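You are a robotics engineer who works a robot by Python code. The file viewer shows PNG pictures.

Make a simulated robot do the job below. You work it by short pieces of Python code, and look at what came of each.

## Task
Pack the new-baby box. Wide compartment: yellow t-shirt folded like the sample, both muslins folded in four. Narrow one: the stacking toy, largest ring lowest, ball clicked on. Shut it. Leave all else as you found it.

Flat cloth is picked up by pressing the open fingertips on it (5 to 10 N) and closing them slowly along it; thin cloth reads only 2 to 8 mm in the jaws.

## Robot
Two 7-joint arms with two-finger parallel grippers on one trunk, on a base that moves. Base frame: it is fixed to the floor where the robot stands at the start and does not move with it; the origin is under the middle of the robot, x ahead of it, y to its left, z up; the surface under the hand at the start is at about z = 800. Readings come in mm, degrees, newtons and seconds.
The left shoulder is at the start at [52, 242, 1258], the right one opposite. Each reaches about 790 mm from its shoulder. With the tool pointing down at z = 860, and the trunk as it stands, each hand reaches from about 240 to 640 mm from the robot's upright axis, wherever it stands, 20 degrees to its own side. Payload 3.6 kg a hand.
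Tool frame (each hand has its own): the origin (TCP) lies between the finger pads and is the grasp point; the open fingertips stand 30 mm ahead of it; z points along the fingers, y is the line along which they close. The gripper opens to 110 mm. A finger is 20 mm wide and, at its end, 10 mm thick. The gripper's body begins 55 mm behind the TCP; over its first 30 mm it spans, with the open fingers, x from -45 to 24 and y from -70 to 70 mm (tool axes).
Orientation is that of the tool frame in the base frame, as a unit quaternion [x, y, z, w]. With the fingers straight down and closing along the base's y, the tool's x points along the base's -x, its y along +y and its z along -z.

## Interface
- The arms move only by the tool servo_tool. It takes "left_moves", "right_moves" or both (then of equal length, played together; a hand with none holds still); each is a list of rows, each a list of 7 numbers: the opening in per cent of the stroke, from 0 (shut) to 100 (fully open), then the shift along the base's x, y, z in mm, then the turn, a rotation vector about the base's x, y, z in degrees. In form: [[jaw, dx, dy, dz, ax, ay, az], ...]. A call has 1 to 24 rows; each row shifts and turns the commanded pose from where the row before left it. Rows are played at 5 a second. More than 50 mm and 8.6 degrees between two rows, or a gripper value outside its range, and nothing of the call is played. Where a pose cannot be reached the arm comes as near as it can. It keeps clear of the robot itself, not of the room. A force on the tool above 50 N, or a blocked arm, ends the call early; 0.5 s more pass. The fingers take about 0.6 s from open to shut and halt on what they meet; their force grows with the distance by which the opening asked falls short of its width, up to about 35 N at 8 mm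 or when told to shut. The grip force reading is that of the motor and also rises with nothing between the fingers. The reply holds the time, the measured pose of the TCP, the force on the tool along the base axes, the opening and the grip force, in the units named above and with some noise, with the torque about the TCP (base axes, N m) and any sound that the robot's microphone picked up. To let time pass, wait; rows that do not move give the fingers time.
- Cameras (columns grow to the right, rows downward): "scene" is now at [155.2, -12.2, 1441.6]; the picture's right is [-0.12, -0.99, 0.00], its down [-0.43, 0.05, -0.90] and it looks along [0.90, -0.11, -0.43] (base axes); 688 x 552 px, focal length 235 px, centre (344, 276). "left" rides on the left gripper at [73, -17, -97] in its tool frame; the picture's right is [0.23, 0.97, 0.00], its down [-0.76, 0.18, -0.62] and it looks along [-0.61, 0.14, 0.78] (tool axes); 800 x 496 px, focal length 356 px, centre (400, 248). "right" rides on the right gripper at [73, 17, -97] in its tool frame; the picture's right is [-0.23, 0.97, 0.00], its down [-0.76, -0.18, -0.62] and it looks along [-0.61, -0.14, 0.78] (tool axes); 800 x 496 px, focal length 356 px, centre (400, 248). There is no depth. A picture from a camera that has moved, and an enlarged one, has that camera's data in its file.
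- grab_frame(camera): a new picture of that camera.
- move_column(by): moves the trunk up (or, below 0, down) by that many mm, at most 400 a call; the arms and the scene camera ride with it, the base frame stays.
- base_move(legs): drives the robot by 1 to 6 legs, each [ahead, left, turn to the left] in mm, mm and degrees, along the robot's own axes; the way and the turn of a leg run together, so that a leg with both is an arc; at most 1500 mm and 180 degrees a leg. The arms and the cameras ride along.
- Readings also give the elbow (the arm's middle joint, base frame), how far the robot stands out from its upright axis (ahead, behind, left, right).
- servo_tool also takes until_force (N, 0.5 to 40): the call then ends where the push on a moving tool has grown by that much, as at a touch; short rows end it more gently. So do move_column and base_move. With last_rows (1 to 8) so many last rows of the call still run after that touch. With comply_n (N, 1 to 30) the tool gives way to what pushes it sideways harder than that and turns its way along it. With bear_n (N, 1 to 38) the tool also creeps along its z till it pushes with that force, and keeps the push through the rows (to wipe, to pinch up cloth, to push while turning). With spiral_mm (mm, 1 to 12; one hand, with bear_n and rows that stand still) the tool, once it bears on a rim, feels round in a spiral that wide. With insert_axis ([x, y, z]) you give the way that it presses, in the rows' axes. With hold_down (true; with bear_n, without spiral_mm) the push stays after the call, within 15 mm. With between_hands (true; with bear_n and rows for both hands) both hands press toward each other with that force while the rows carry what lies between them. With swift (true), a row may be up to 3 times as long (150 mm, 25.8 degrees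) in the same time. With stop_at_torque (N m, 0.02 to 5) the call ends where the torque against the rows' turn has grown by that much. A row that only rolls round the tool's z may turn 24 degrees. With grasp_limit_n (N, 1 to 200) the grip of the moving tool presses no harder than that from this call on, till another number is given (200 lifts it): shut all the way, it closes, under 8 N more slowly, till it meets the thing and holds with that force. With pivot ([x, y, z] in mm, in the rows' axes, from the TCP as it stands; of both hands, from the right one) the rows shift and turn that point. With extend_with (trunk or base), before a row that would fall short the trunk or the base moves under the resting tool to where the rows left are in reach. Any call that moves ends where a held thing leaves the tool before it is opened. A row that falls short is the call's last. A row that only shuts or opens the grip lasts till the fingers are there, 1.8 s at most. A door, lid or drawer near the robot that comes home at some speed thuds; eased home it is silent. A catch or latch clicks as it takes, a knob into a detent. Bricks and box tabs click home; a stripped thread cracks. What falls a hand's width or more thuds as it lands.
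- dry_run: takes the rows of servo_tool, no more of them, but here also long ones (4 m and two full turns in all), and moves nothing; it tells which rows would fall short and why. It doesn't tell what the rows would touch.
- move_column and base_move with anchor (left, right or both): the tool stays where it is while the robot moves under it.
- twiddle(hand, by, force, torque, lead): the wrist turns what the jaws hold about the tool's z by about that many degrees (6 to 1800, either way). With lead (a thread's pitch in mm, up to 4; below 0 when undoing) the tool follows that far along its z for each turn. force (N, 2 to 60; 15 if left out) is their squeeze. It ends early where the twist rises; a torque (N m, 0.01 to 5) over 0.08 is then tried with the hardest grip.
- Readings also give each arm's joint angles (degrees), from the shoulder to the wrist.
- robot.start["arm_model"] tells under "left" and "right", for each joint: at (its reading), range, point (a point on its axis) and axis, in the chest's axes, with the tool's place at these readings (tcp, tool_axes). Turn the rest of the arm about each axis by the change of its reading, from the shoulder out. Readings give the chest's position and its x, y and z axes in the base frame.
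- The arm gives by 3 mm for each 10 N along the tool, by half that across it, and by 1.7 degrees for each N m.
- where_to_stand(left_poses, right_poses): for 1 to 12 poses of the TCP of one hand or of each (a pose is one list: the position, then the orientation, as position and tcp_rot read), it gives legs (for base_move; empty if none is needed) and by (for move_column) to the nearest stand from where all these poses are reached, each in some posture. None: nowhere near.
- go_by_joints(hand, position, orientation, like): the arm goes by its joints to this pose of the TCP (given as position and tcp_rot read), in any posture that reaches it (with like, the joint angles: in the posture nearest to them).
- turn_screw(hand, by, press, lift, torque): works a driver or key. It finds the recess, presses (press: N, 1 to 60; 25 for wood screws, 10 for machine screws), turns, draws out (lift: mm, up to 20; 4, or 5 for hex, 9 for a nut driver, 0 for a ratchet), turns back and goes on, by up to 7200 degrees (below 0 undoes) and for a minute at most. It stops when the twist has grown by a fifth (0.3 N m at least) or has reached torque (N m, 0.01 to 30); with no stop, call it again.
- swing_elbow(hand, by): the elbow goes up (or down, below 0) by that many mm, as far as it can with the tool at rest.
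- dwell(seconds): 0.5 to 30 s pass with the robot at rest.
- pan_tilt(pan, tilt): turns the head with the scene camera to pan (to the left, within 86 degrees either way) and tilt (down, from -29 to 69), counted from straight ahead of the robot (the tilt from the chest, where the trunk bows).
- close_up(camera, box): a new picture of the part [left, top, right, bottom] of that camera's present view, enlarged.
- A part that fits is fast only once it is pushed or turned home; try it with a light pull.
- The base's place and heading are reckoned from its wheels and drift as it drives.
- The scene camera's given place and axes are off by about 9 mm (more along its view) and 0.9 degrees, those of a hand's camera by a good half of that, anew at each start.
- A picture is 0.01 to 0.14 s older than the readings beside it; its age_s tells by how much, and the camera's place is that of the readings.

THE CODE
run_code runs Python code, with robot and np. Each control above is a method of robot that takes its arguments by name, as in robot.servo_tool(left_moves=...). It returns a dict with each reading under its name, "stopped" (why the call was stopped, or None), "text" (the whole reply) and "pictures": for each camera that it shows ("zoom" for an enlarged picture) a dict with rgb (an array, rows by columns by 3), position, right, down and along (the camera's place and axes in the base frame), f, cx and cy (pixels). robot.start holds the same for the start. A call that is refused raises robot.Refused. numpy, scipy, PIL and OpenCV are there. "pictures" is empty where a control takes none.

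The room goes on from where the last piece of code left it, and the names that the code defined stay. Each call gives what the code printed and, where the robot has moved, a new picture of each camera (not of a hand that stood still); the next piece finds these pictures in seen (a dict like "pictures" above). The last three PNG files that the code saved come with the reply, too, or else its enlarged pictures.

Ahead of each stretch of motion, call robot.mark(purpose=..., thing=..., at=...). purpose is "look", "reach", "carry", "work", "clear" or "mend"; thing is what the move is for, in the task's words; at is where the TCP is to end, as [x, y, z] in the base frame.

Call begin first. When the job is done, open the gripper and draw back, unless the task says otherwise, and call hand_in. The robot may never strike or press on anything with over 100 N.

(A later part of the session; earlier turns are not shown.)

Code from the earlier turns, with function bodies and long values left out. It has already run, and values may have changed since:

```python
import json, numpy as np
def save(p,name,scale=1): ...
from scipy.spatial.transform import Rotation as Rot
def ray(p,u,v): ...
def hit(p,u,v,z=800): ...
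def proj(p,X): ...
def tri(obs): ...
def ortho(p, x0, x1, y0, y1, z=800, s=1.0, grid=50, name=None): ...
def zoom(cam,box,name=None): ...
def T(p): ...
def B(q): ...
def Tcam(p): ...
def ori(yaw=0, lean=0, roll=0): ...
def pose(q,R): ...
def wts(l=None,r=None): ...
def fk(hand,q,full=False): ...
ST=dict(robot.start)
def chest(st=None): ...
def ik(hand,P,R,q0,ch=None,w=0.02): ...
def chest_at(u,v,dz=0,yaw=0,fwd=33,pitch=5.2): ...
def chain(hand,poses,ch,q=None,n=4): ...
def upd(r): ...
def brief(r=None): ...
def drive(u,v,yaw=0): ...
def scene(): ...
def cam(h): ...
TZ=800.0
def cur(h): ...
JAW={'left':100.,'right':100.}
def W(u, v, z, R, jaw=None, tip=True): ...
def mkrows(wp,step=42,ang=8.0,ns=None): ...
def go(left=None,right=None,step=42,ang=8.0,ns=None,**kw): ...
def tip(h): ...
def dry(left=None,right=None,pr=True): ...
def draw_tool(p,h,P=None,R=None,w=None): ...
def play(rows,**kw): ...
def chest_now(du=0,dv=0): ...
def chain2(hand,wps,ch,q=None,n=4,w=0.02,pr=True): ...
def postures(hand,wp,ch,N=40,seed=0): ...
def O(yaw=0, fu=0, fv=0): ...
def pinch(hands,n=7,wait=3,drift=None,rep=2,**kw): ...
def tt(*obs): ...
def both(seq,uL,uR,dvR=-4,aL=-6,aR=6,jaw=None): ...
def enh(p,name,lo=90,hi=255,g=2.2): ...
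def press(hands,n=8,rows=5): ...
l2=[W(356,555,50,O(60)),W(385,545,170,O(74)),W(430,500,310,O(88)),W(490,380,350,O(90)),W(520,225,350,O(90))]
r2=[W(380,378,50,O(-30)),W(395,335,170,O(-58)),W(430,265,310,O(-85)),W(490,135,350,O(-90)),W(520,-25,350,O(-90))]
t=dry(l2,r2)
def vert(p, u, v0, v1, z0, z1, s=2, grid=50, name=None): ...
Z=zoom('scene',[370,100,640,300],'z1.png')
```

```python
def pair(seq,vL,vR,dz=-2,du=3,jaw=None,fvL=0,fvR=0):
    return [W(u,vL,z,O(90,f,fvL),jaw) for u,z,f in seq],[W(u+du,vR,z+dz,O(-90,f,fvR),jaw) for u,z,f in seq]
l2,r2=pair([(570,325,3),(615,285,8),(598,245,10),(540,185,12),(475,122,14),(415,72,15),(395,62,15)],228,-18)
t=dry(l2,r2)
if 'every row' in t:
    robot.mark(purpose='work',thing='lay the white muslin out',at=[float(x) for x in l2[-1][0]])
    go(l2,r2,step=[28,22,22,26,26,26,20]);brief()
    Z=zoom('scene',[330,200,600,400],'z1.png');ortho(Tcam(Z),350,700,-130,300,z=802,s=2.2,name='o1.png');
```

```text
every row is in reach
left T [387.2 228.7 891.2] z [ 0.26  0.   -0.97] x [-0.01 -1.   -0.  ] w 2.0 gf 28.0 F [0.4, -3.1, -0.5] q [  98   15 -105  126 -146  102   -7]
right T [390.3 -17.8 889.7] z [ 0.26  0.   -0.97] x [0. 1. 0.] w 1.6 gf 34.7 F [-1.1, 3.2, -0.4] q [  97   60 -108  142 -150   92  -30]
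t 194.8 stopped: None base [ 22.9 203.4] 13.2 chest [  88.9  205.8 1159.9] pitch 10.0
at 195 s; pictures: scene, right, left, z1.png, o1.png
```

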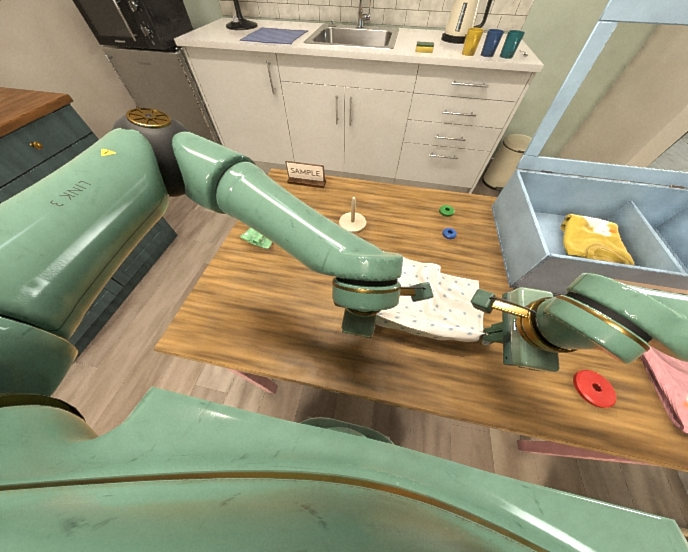

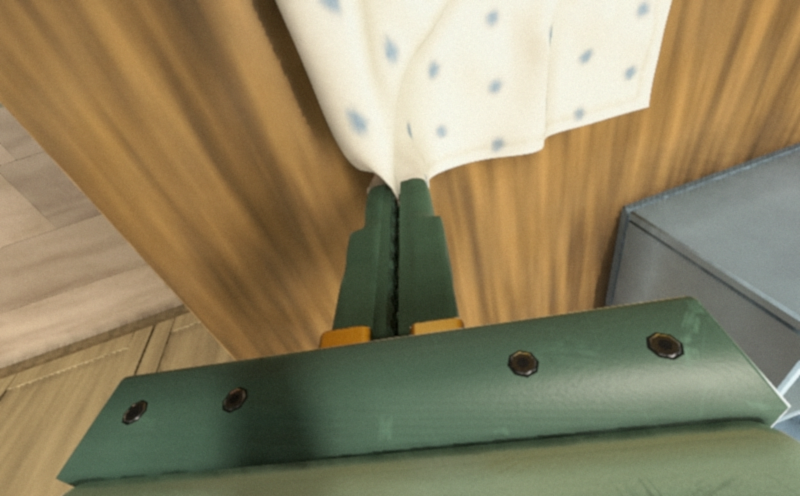

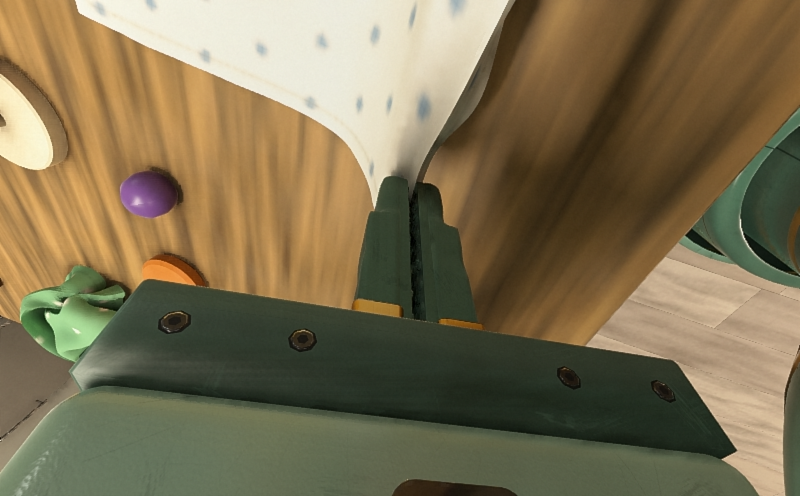

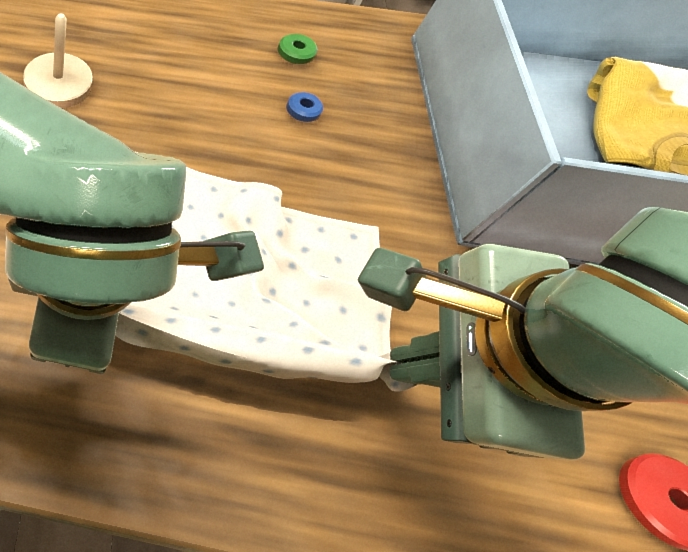

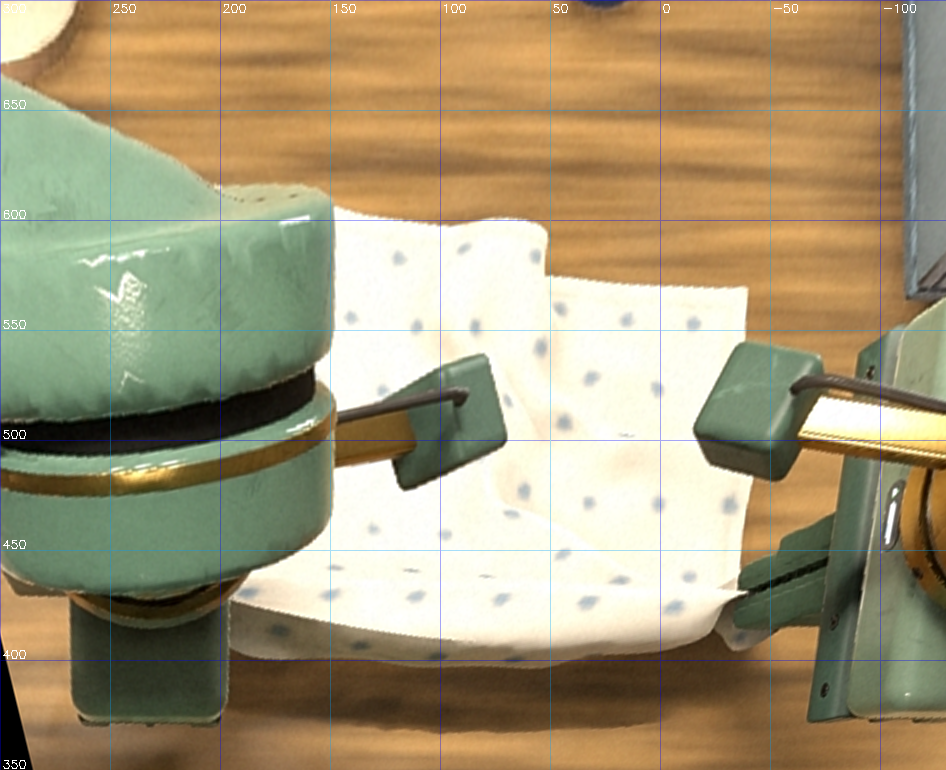

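```python
l2=[W(372,226,35,O(90,10)),W(360,226,16,O(90,6))]
r2=[W(372,-18,33,O(-90,10)),W(358,-18,10,O(-90,6))]
r3=[W(356,-18,10,O(-90,6),26),W(375,-10,50,O(-90,4),26),W(400,20,95,O(-90,0),26)]
t=dry(l2+[l2[-1]]*3,r2+r3)
if 'every row' in t:
    robot.mark(purpose='mend',thing='right corner of the white muslin',at=[float(x) for x in r3[-1][0]])
    go(l2,r2,step=[20,14]);go(None,r3,step=[4,18,26],ns=[3,0,0]);brief()
    Z=zoom('scene',[330,220,600,420],'z1.png');o=ortho(Tcam(Z),280,660,-130,300,z=802,s=2.2);enh({'rgb':o},'o1.png',20,255,1.8)
    Rp=cam('right');o=ortho(Tcam(Rp),280,480,-100,80,z=802,s=3.5,grid=20);enh({'rgb':o},'o2.png',20,255,1.8)
```

```text
every row is in reach
left T [357.2 227.8 845.4] z [ 0.11  0.   -0.99] x [ 0. -1. -0.] w 2.0 gf 28.4 F [-0.2, 0.2, -1.0] q [  90   15 -107  123 -144   98   -8]
right T [400.   20.3 925.6] z [-0.  0. -1.] x [0. 1. 0.] w 25.7 gf 0.0 F [0.3, -0.3, -0.4] q [ 102   50 -102  131 -125   98  -38]
t 198.5 stopped: None base [ 22.9 203.4] 13.2 chest [  88.7  205.9 1160.6] pitch 9.9
at 198 s; pictures: scene, right, left, z1.png, o1.png, o2.png
```

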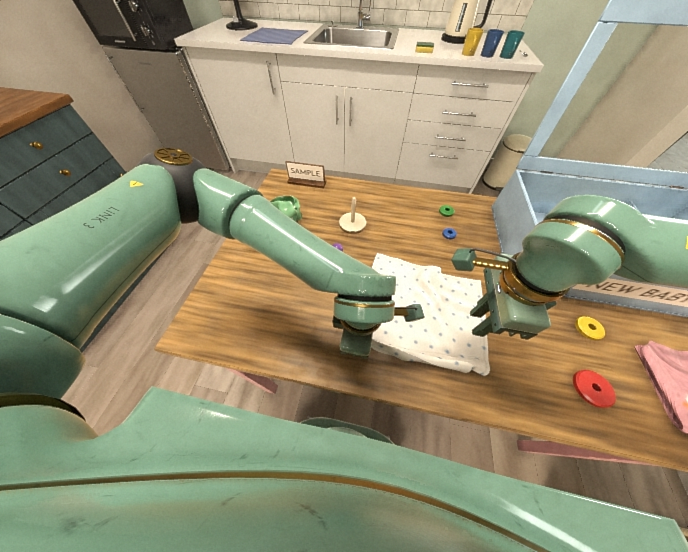

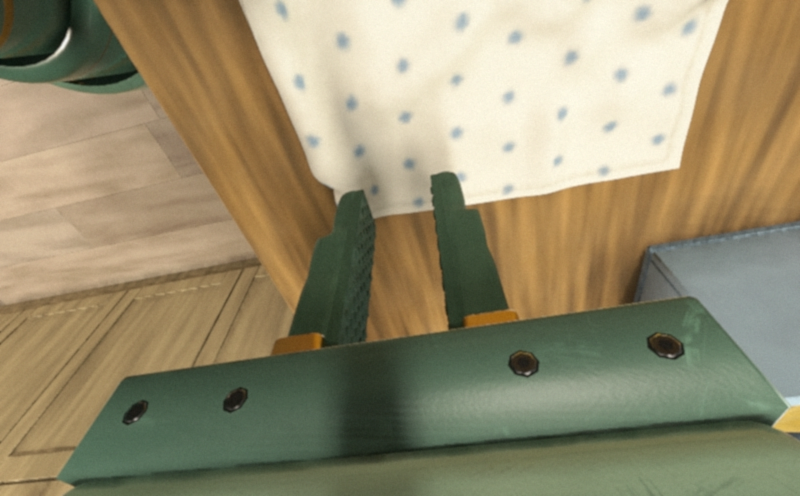

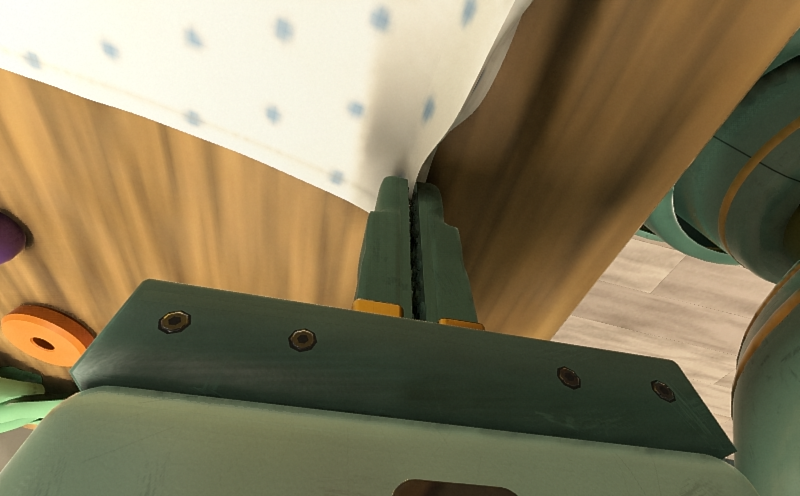

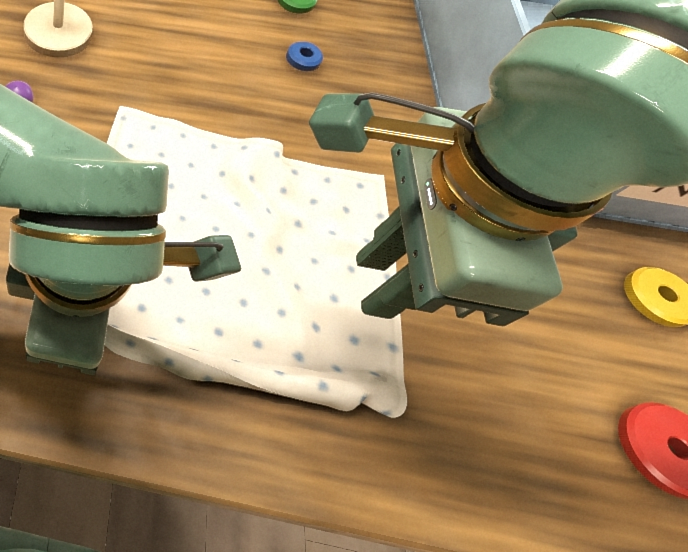

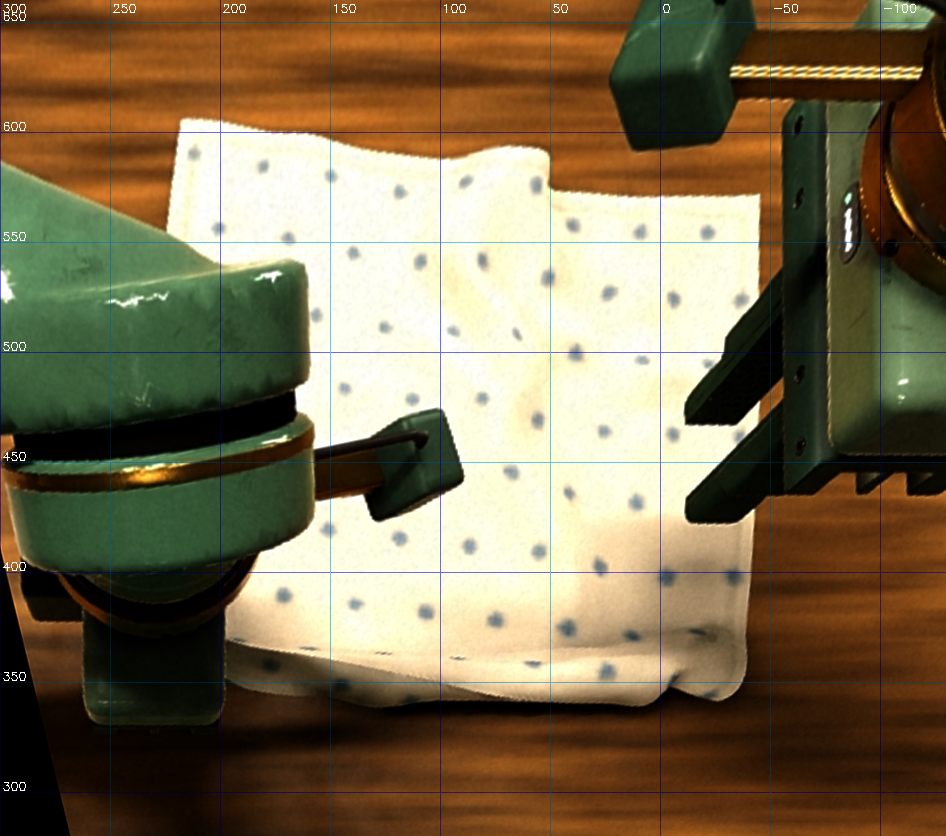

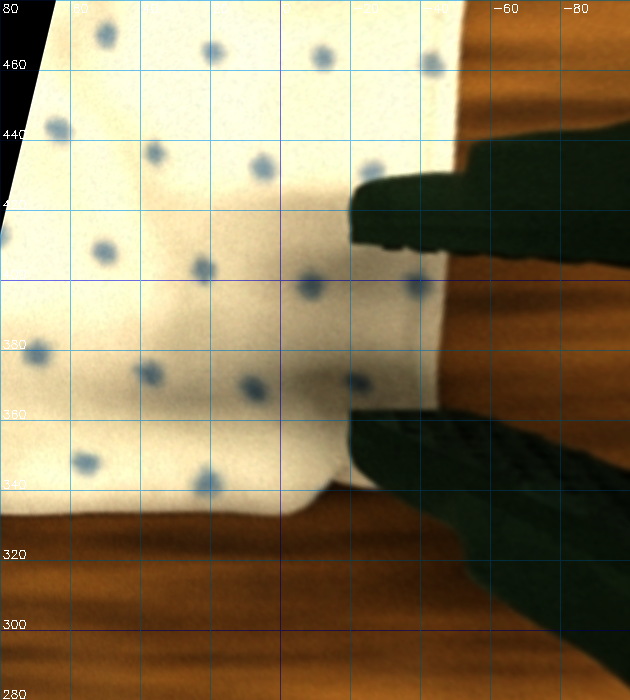

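```python
go([W(360,227,16,O(90,6),26)],ns=[3])
l=[W(385,222,60,O(88,3),30),W(500,212,80,O(85),32),W(574,207,36,O(83),32)]
r_=[W(440,5,90,O(-90),30),W(500,-20,70,O(-90),32),W(547,-35,34,O(-90),32)]
t=dry(l,r_)
if 'every row' in t:
    robot.mark(purpose='mend',thing='white muslin, far corners',at=[float(x) for x in l[-1][0]])
    go(l,r_,step=[22,36,26]);brief()
    Lp,Rp=cam('left'),cam('right')
    a=ortho(Tcam(Lp),520,630,150,250,z=802,s=5,grid=20);b=ortho(Tcam(Rp),490,600,-80,20,z=800,s=5,grid=20)
    enh({'rgb':np.hstack([a,b])},'o1.png',20,255,1.6)
```

```text
every row is in reach
left T [573.9 208.1 865.8] z [ 0. -0. -1.] x [-0.11 -0.99  0.  ] w 32.0 gf 0.2 F [-0.4, 0.1, -0.7] q [  94    5 -101   68 -118   92  -61]
right T [546.7 -35.1 863.9] z [ 0.  0. -1.] x [-0.01  1.    0.  ] w 31.6 gf 0.0 F [-0.2, 0.2, -0.4] q [  96   44 -104   94 -120   88  -65]
t 201.9 stopped: None base [ 22.9 203.4] 13.2 chest [  88.6  205.9 1160.5] pitch 9.9
at 202 s; pictures: scene, right, left, o1.png
```

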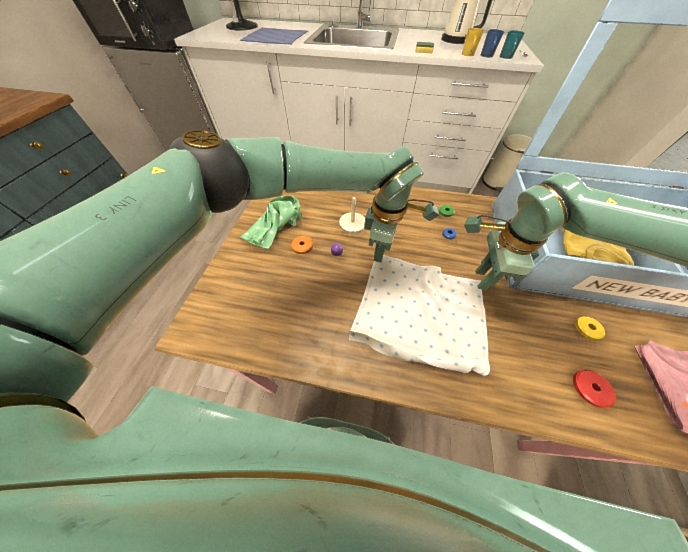

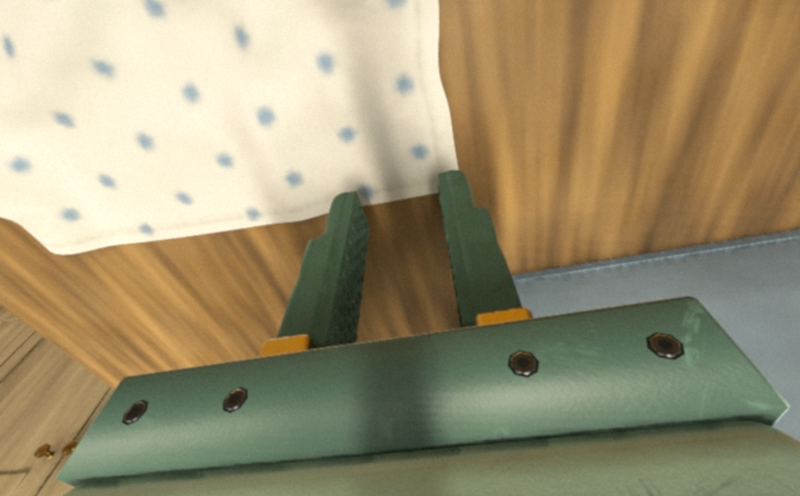

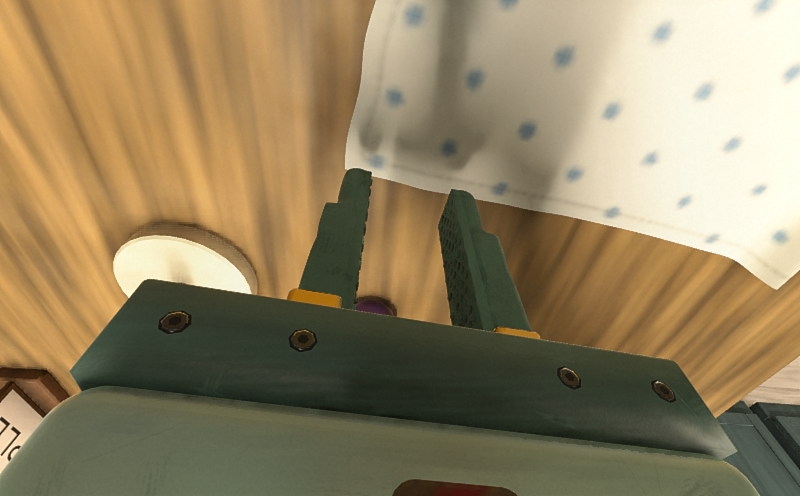

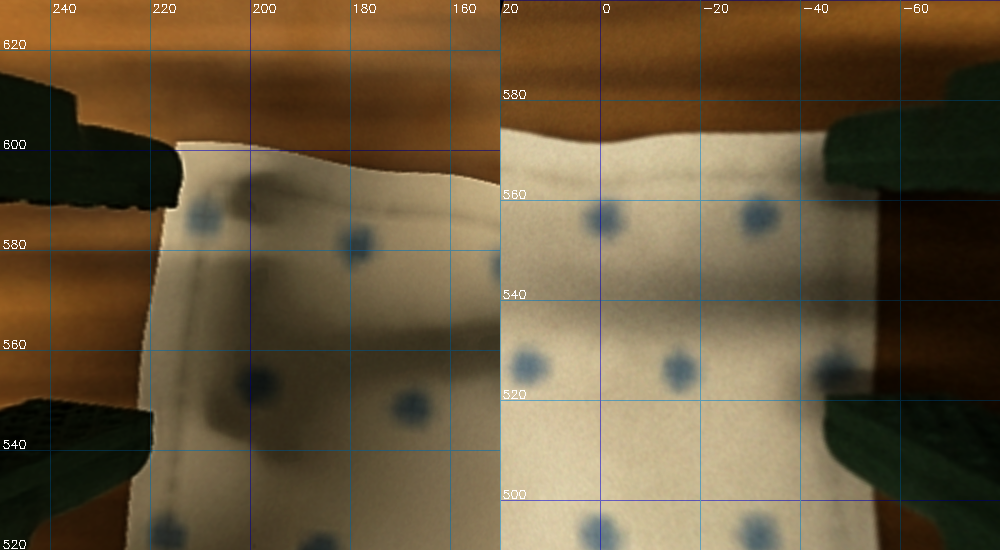

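```python
l=[W(576.5,204.5,14,O(83),32),W(576.5,204.5,5,O(83),32)];r_=[W(547.5,-41,12,O(-90),32),W(547.5,-41,3,O(-90),32)]
robot.mark(purpose='work',thing='pinch two corners of the white muslin',at=[float(x) for x in W(572,205,2,O(83))[0]])
go(l,r_,step=[14,9])
c=press(['left','right'],9)
if max(abs(c[h][1]) for h in c)<16:
    r=pinch(['left','right'],9,wait=0,drift={'left':[-4,0.5,0],'right':[-4,0,0]});brief()
```

```text
left F tool [-1.3 -1.8 -8.8] centre of pressure x,y (mm) 4.2 18.7 tip [576.6 203.7   1.8]
right F tool [ -1.6  -0.4 -11.2] centre of pressure x,y (mm) -1.4 -6.5 tip [548.2 -40.8  -2.1]
at 204 s; pictures: scene, right, left
```

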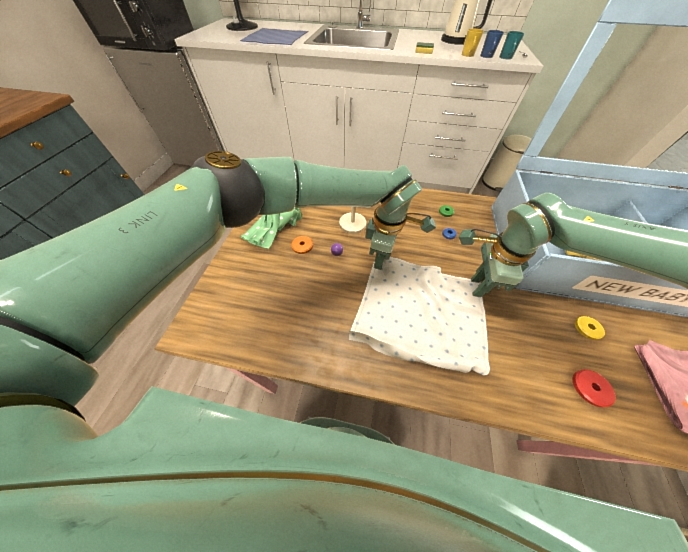

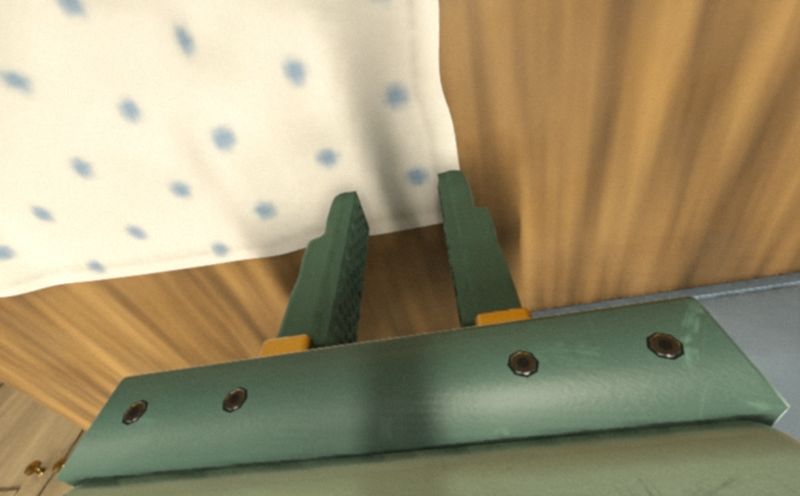

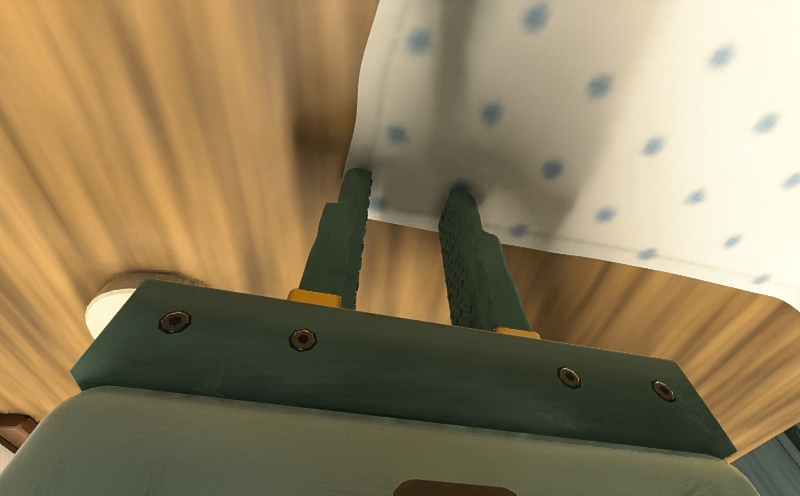

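```python
def level(rolls,n=9,hands=None):
    hands=hands or list(rolls);rows={}
    for h in hands:
        P,R=cur(h);rv=R.apply([rolls.get(h,0),0,0]);d=R.apply([0,0,30])-(Rot.from_rotvec(np.radians(rv))*R).apply([0,0,30])
        rows[h]=[[JAW[h]]+[float(x) for x in d]+[float(x) for x in rv],[JAW[h],0,0,0,0,0,0]]
    return play(rows,bear_n=n)
M0=np.array(ST['left_ft_torque'])
level({'left':-0.9},hands=['left','right'])
P,R=cur('left');print('dM tool',R.inv().apply(np.array(ST['left_ft_torque'])-M0).round(3),ST['left_wrist_force'])
r=pinch(['left','right'],9,wait=0,drift={'left':[-4,0.5,0],'right':[-4,0,0]});brief();print(tip('left'),tip('right'))
```

```text
dM tool [ 0.286 -0.041 -0.031] [-1.0, 1.5, 10.1]
left T [573.  204.  831.8] z [-0.01  0.   -1.  ] x [-0.13 -0.99 -0.  ] w 2.0 gf 31.9 F [2.0, 0.2, 7.7] q [  90    3 -102   62 -118   89  -62]
right T [544.2 -40.8 827.9] z [ 0. -0. -1.] x [ 0.  1. -0.] w 1.6 gf 34.9 F [-0.5, -0.5, 8.8] q [  92   43 -104   92 -121   84  -64]
t 210.4 stopped: None base [ 22.9 203.4] 13.2 chest [  87.5  205.8 1160.8] pitch 9.9
[572.8 204.1   1.8] [544.3 -40.8  -2.1]
at 210 s; pictures: scene, right, left
```

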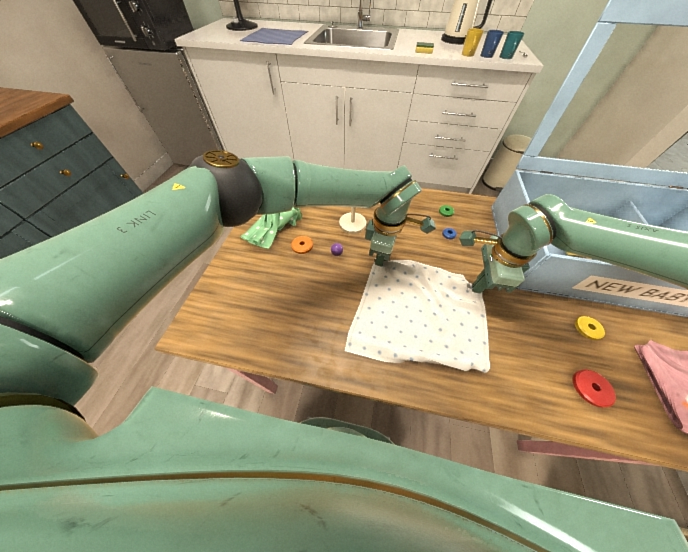

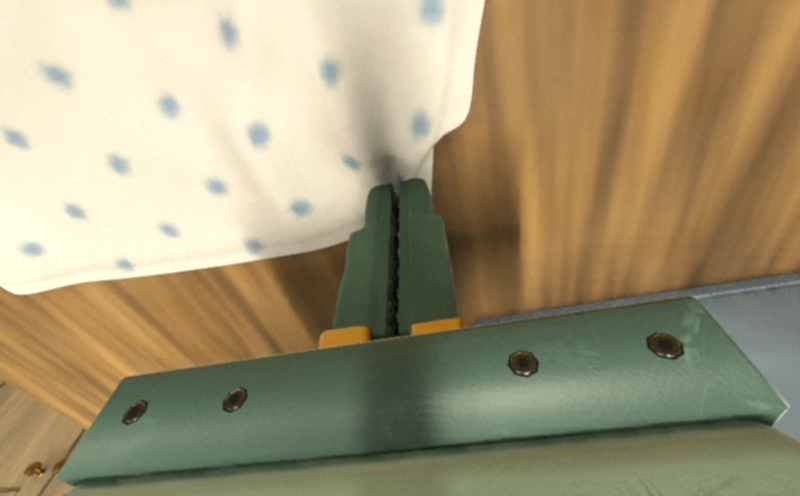

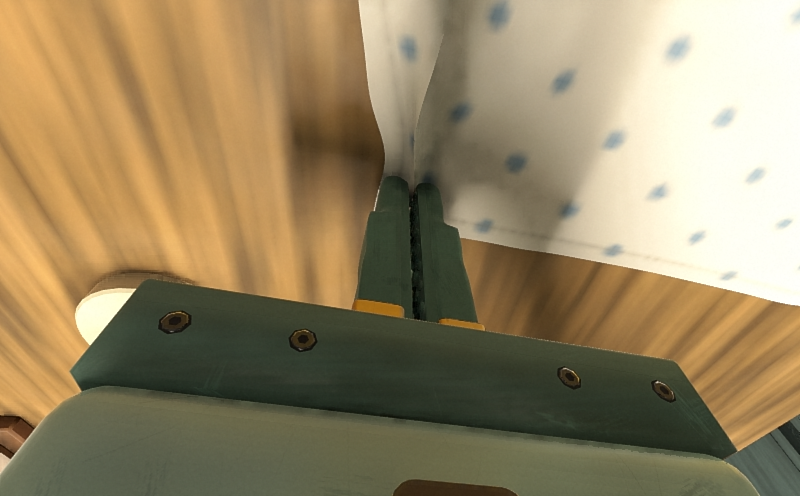

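```python
l2=[W(562,207,50,O(86)),W(520,215,170,O(90)),W(460,220,270,O(90)),W(430,220,320,O(90))]
r2=[W(545,-42,48,O(-90)),W(520,-42,168,O(-90)),W(463,-42,268,O(-90)),W(433,-42,318,O(-90))]
t=dry(l2,r2)
if 'every row' in t:
    robot.mark(purpose='carry',thing='white muslin',at=[float(x) for x in l2[-1][0]])
    go(l2,r2,step=[20,32,32,24]);brief()
    Z=zoom('scene',[340,120,688,420],'z1.png');vert(Z,430,-120,290,0,380,s=2.2,name='o1.png');
```

```text
every row is in reach
left T [ 429.2  220.3 1145.5] z [-0.01  0.01 -1.  ] x [-0.   -1.   -0.01] w 2.0 gf 32.4 F [-0.5, -0.1, -0.9] q [ 125   16  -86  100 -104  119  -44]
right T [ 431.5  -42.7 1143.8] z [-0.01 -0.   -1.  ] x [ 0.  1. -0.] w 1.6 gf 35.0 F [0.0, -0.1, -0.6] q [ 133   55  -96  115 -108  126  -73]
t 213.7 stopped: None base [ 22.9 203.4] 13.2 chest [  88.3  205.5 1160.9] pitch 9.9
at 214 s; pictures: scene, right, left, z1.png, o1.png
```

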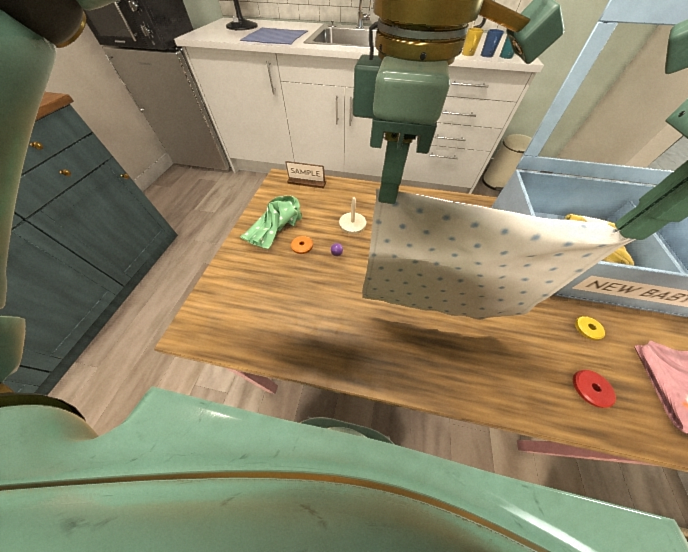

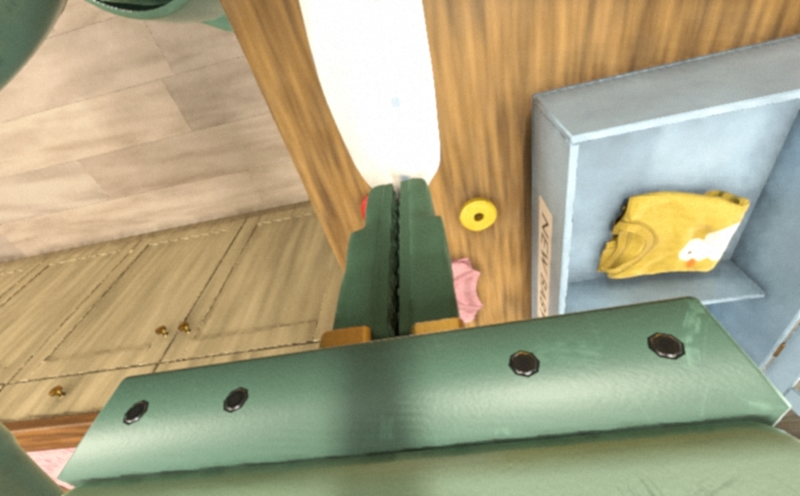

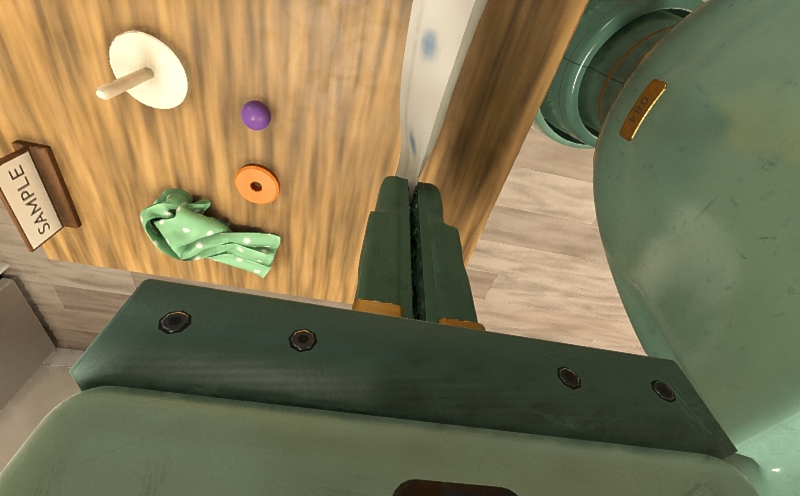

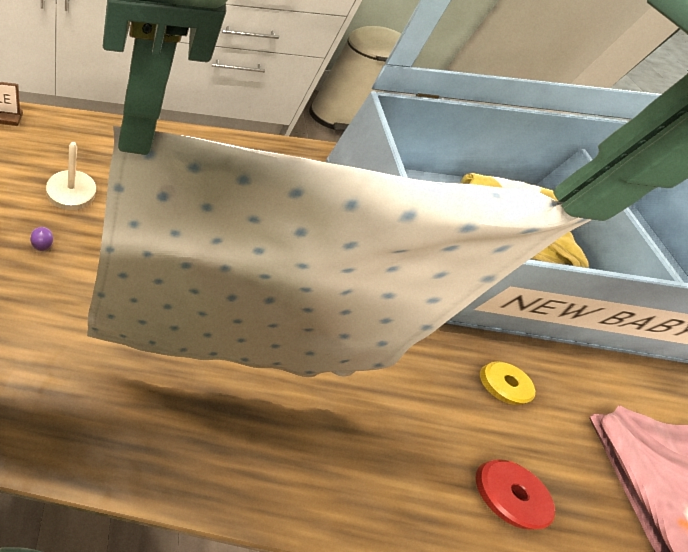

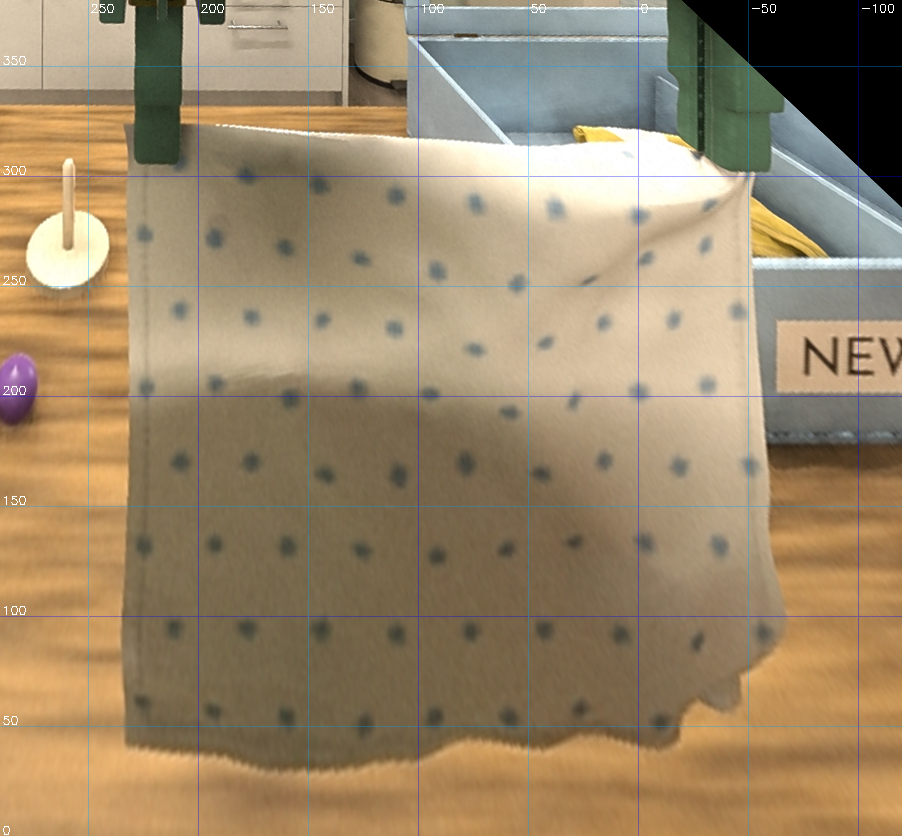

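```python
Z=zoom('scene',[465,275,565,335]);enh(Z,'z1.png',40,230,1.0)
Z2=zoom('right',[280,0,480,124]);enh(Z2,'z2.png',150,255,1.5)
```

```text
at 216 s; pictures: z1.png, z2.png
```

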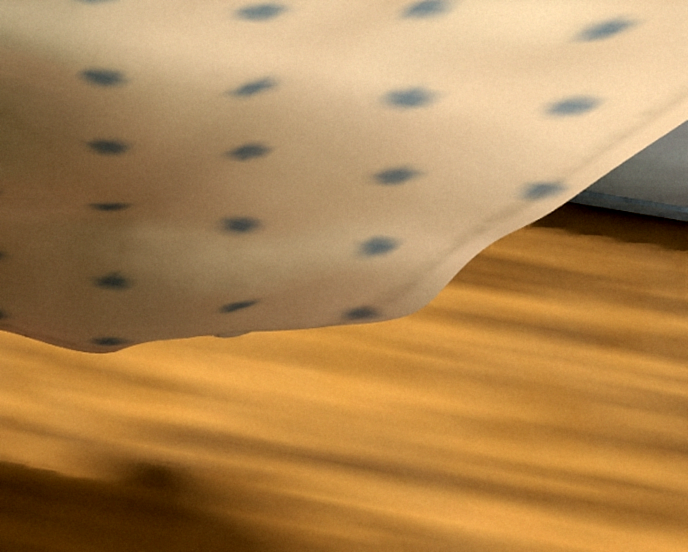

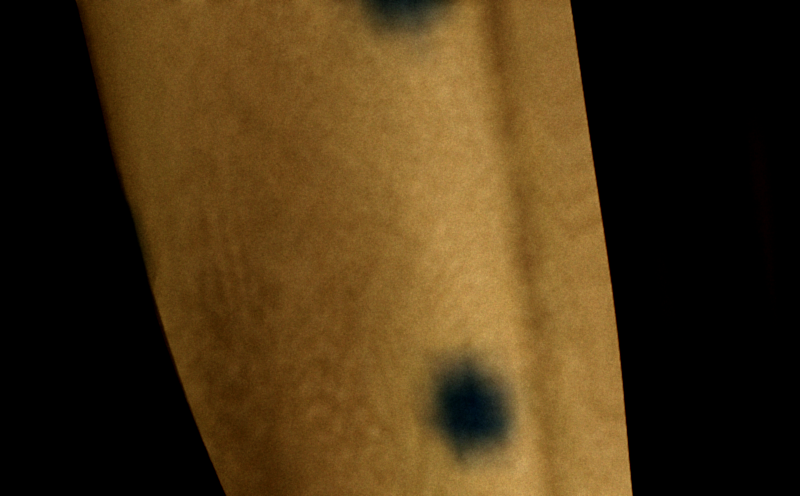

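```python
l2,r2=pair([(385,305,0),(365,275,0),(420,256,0),(480,228,0),(540,175,0),(595,115,0),(622,78,0)],223,-46)
t=dry(l2,r2)
if 'every row' in t:
    robot.mark(purpose='work',thing='lay the white muslin out',at=[float(x) for x in l2[-1][0]])
    go(l2,r2,step=[20,16,22,24,26,26,20]);brief()
    Z=zoom('scene',[330,200,560,390],'z1.png');o=ortho(Tcam(Z),350,700,-130,300,z=802,s=2.2);enh({'rgb':o},'o1.png',20,255,1.8)
```

```text
every row is in reach
left T [622.5 222.8 908.5] z [-0. -0. -1.] x [ 0. -1.  0.] w 2.0 gf 32.8 F [-0.1, -0.4, -0.9] q [  99    2 -101   53 -113   96  -68]
right T [625.9 -46.4 905.7] z [ 0.  0. -1.] x [-0.  1.  0.] w 1.6 gf 35.1 F [-0.3, 0.1, -0.2] q [ 100   34 -103   71 -113   93  -82]
t 221.7 stopped: None base [ 22.9 203.4] 13.2 chest [  88.9  205.6 1160.2] pitch 10.0
at 222 s; pictures: scene, right, left, z1.png, o1.png
```

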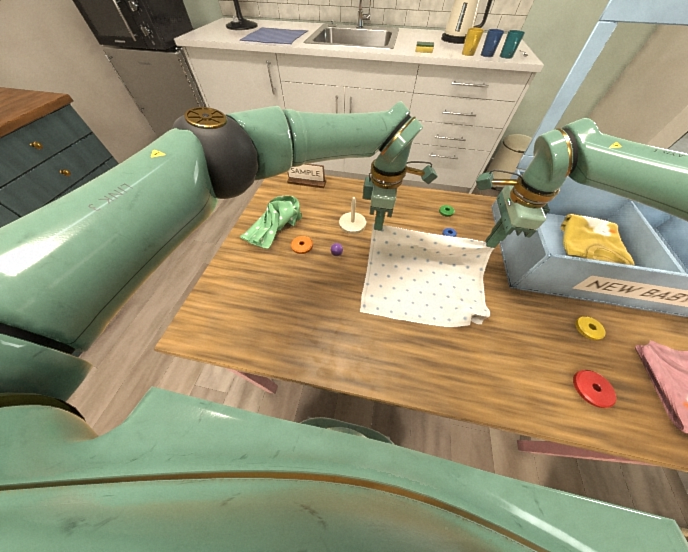

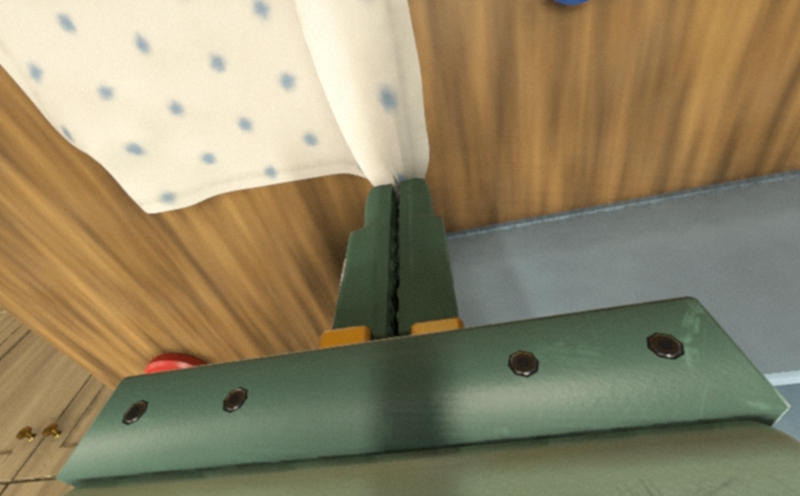

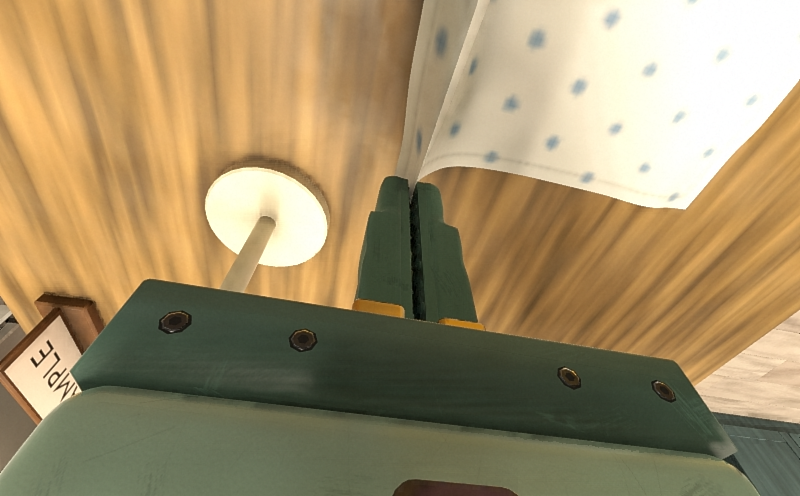

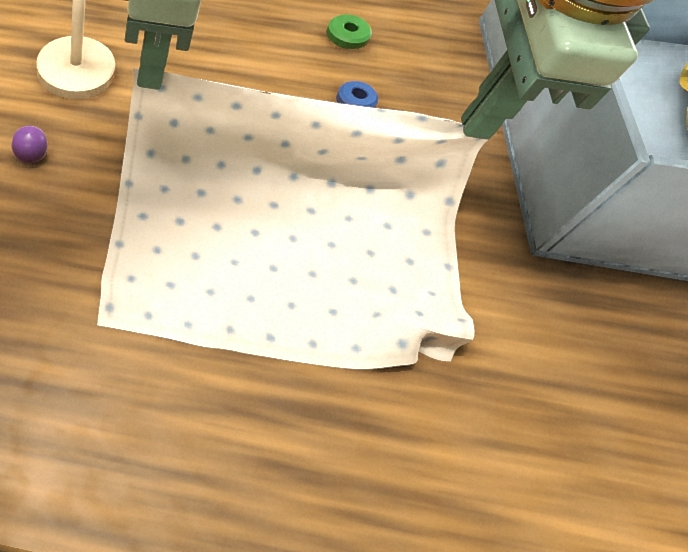

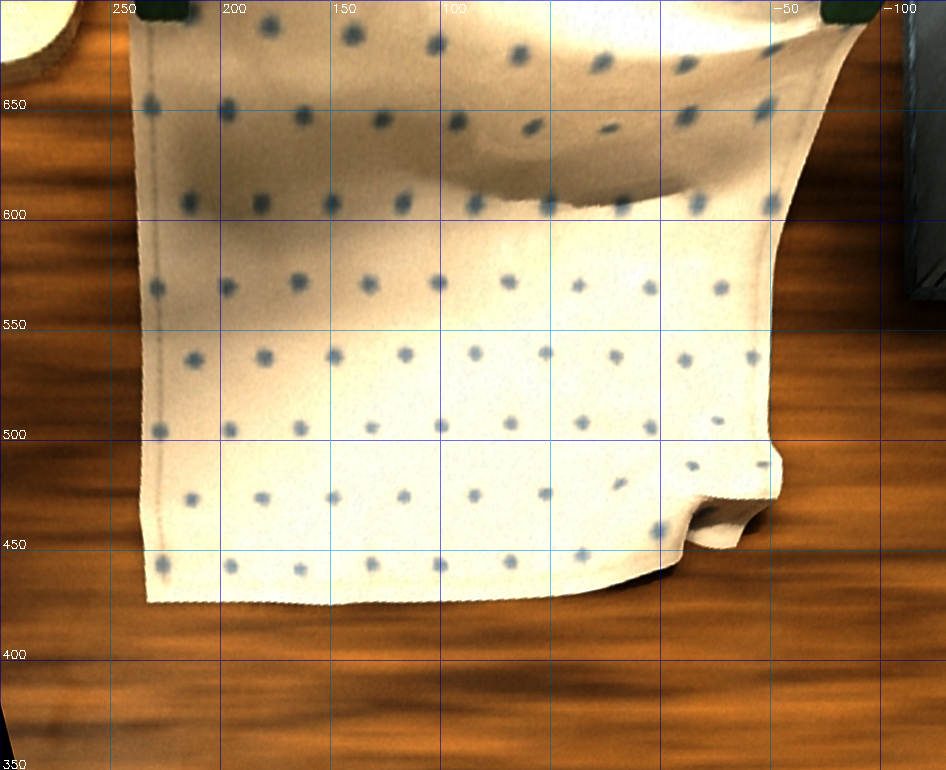

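```python
Z=zoom('scene',[450,295,510,340]);enh(Z,'z1.png',60,255,1.8)
Z2=zoom('right',[20,90,220,230]);enh(Z2,'z2.png',60,255,1.8)
```

```text
at 222 s; pictures: z1.png, z2.png
```

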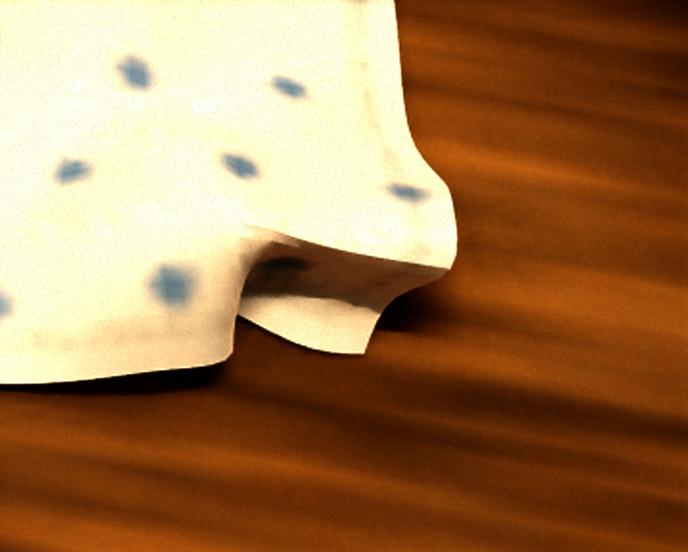

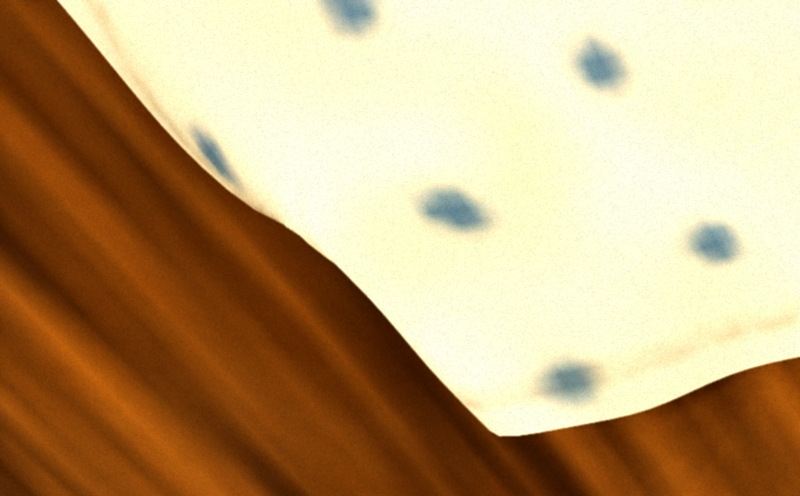

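```python
l2=[W(650,223,40,O(90)),W(664,223,12,O(90))];r2=[W(653,-46,36,O(-90)),W(667,-46,3,O(-90))]
r3=[W(670,-46,2,O(-90),26),W(655,-44,40,O(-90),26),W(500,-36,55,O(-90),0),W(456,-33,40,O(-90),0)]
t=dry(l2+[l2[-1]]*4,r2+r3)
if 'every row' in t:
    robot.mark(purpose='mend',thing='kinked corner of the white muslin',at=[float(x) for x in r3[-1][0]])
    go(l2,r2,step=[20,14]);go(None,r3,step=[4,18,36,22],ns=[3,0,0,0]);brief()
    Z=zoom('scene',[330,200,560,390],'z1.png')
    Rp=cam('right');o=ortho(Tcam(Rp),400,520,-80,20,z=800,s=5,grid=20);enh({'rgb':o},'o2.png',20,255,1.8)
```

```text
left hand would fall short: row 2, 3, 4, 5, 6 (row 2: the arm is stretched; short by 11.0 mm and 0.0 degrees; the last pose is in reach with the trunk moved by -150.0 mm)
at 222 s; pictures: scene
```

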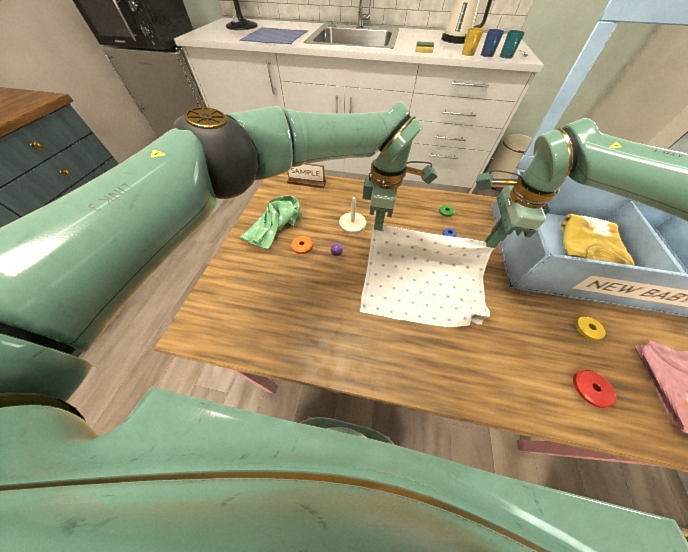

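```python
l2=[W(650,223,42,O(90,5)),W(663,223,18,O(90,8))]
t=dry(l2+[l2[-1]]*4,r2+r3)
if 'every row' in t:
    robot.mark(purpose='mend',thing='kinked corner of the white muslin',at=[float(x) for x in r3[-1][0]])
    go(l2,r2,step=[20,14]);go(None,r3,step=[4,18,36,22],ns=[3,0,0,0]);brief()
    Z=zoom('scene',[330,200,560,390],'z1.png')
    Rp=cam('right');o=ortho(Tcam(Rp),400,520,-80,20,z=800,s=5,grid=20);enh({'rgb':o},'o2.png',20,255,1.8)
```

```text
every row is in reach
left T [658.3 223.5 848. ] z [ 0.14  0.   -0.99] x [ 0. -1. -0.] w 2.0 gf 32.3 F [-0.1, 0.3, -0.7] q [  91   -2 -102   42 -118   84  -66]
right T [455.9 -33.9 869.4] z [ 0.  0. -1.] x [-0.  1.  0.] w 0.0 gf 11.6 F [-0.4, -0.2, -0.2] q [  97   54 -106  118 -126   89  -52]
t 226.6 stopped: None base [ 22.9 203.4] 13.2 chest [  88.9  205.6 1160.2] pitch 10.0
at 227 s; pictures: scene, right, left, z1.png, o2.png
```

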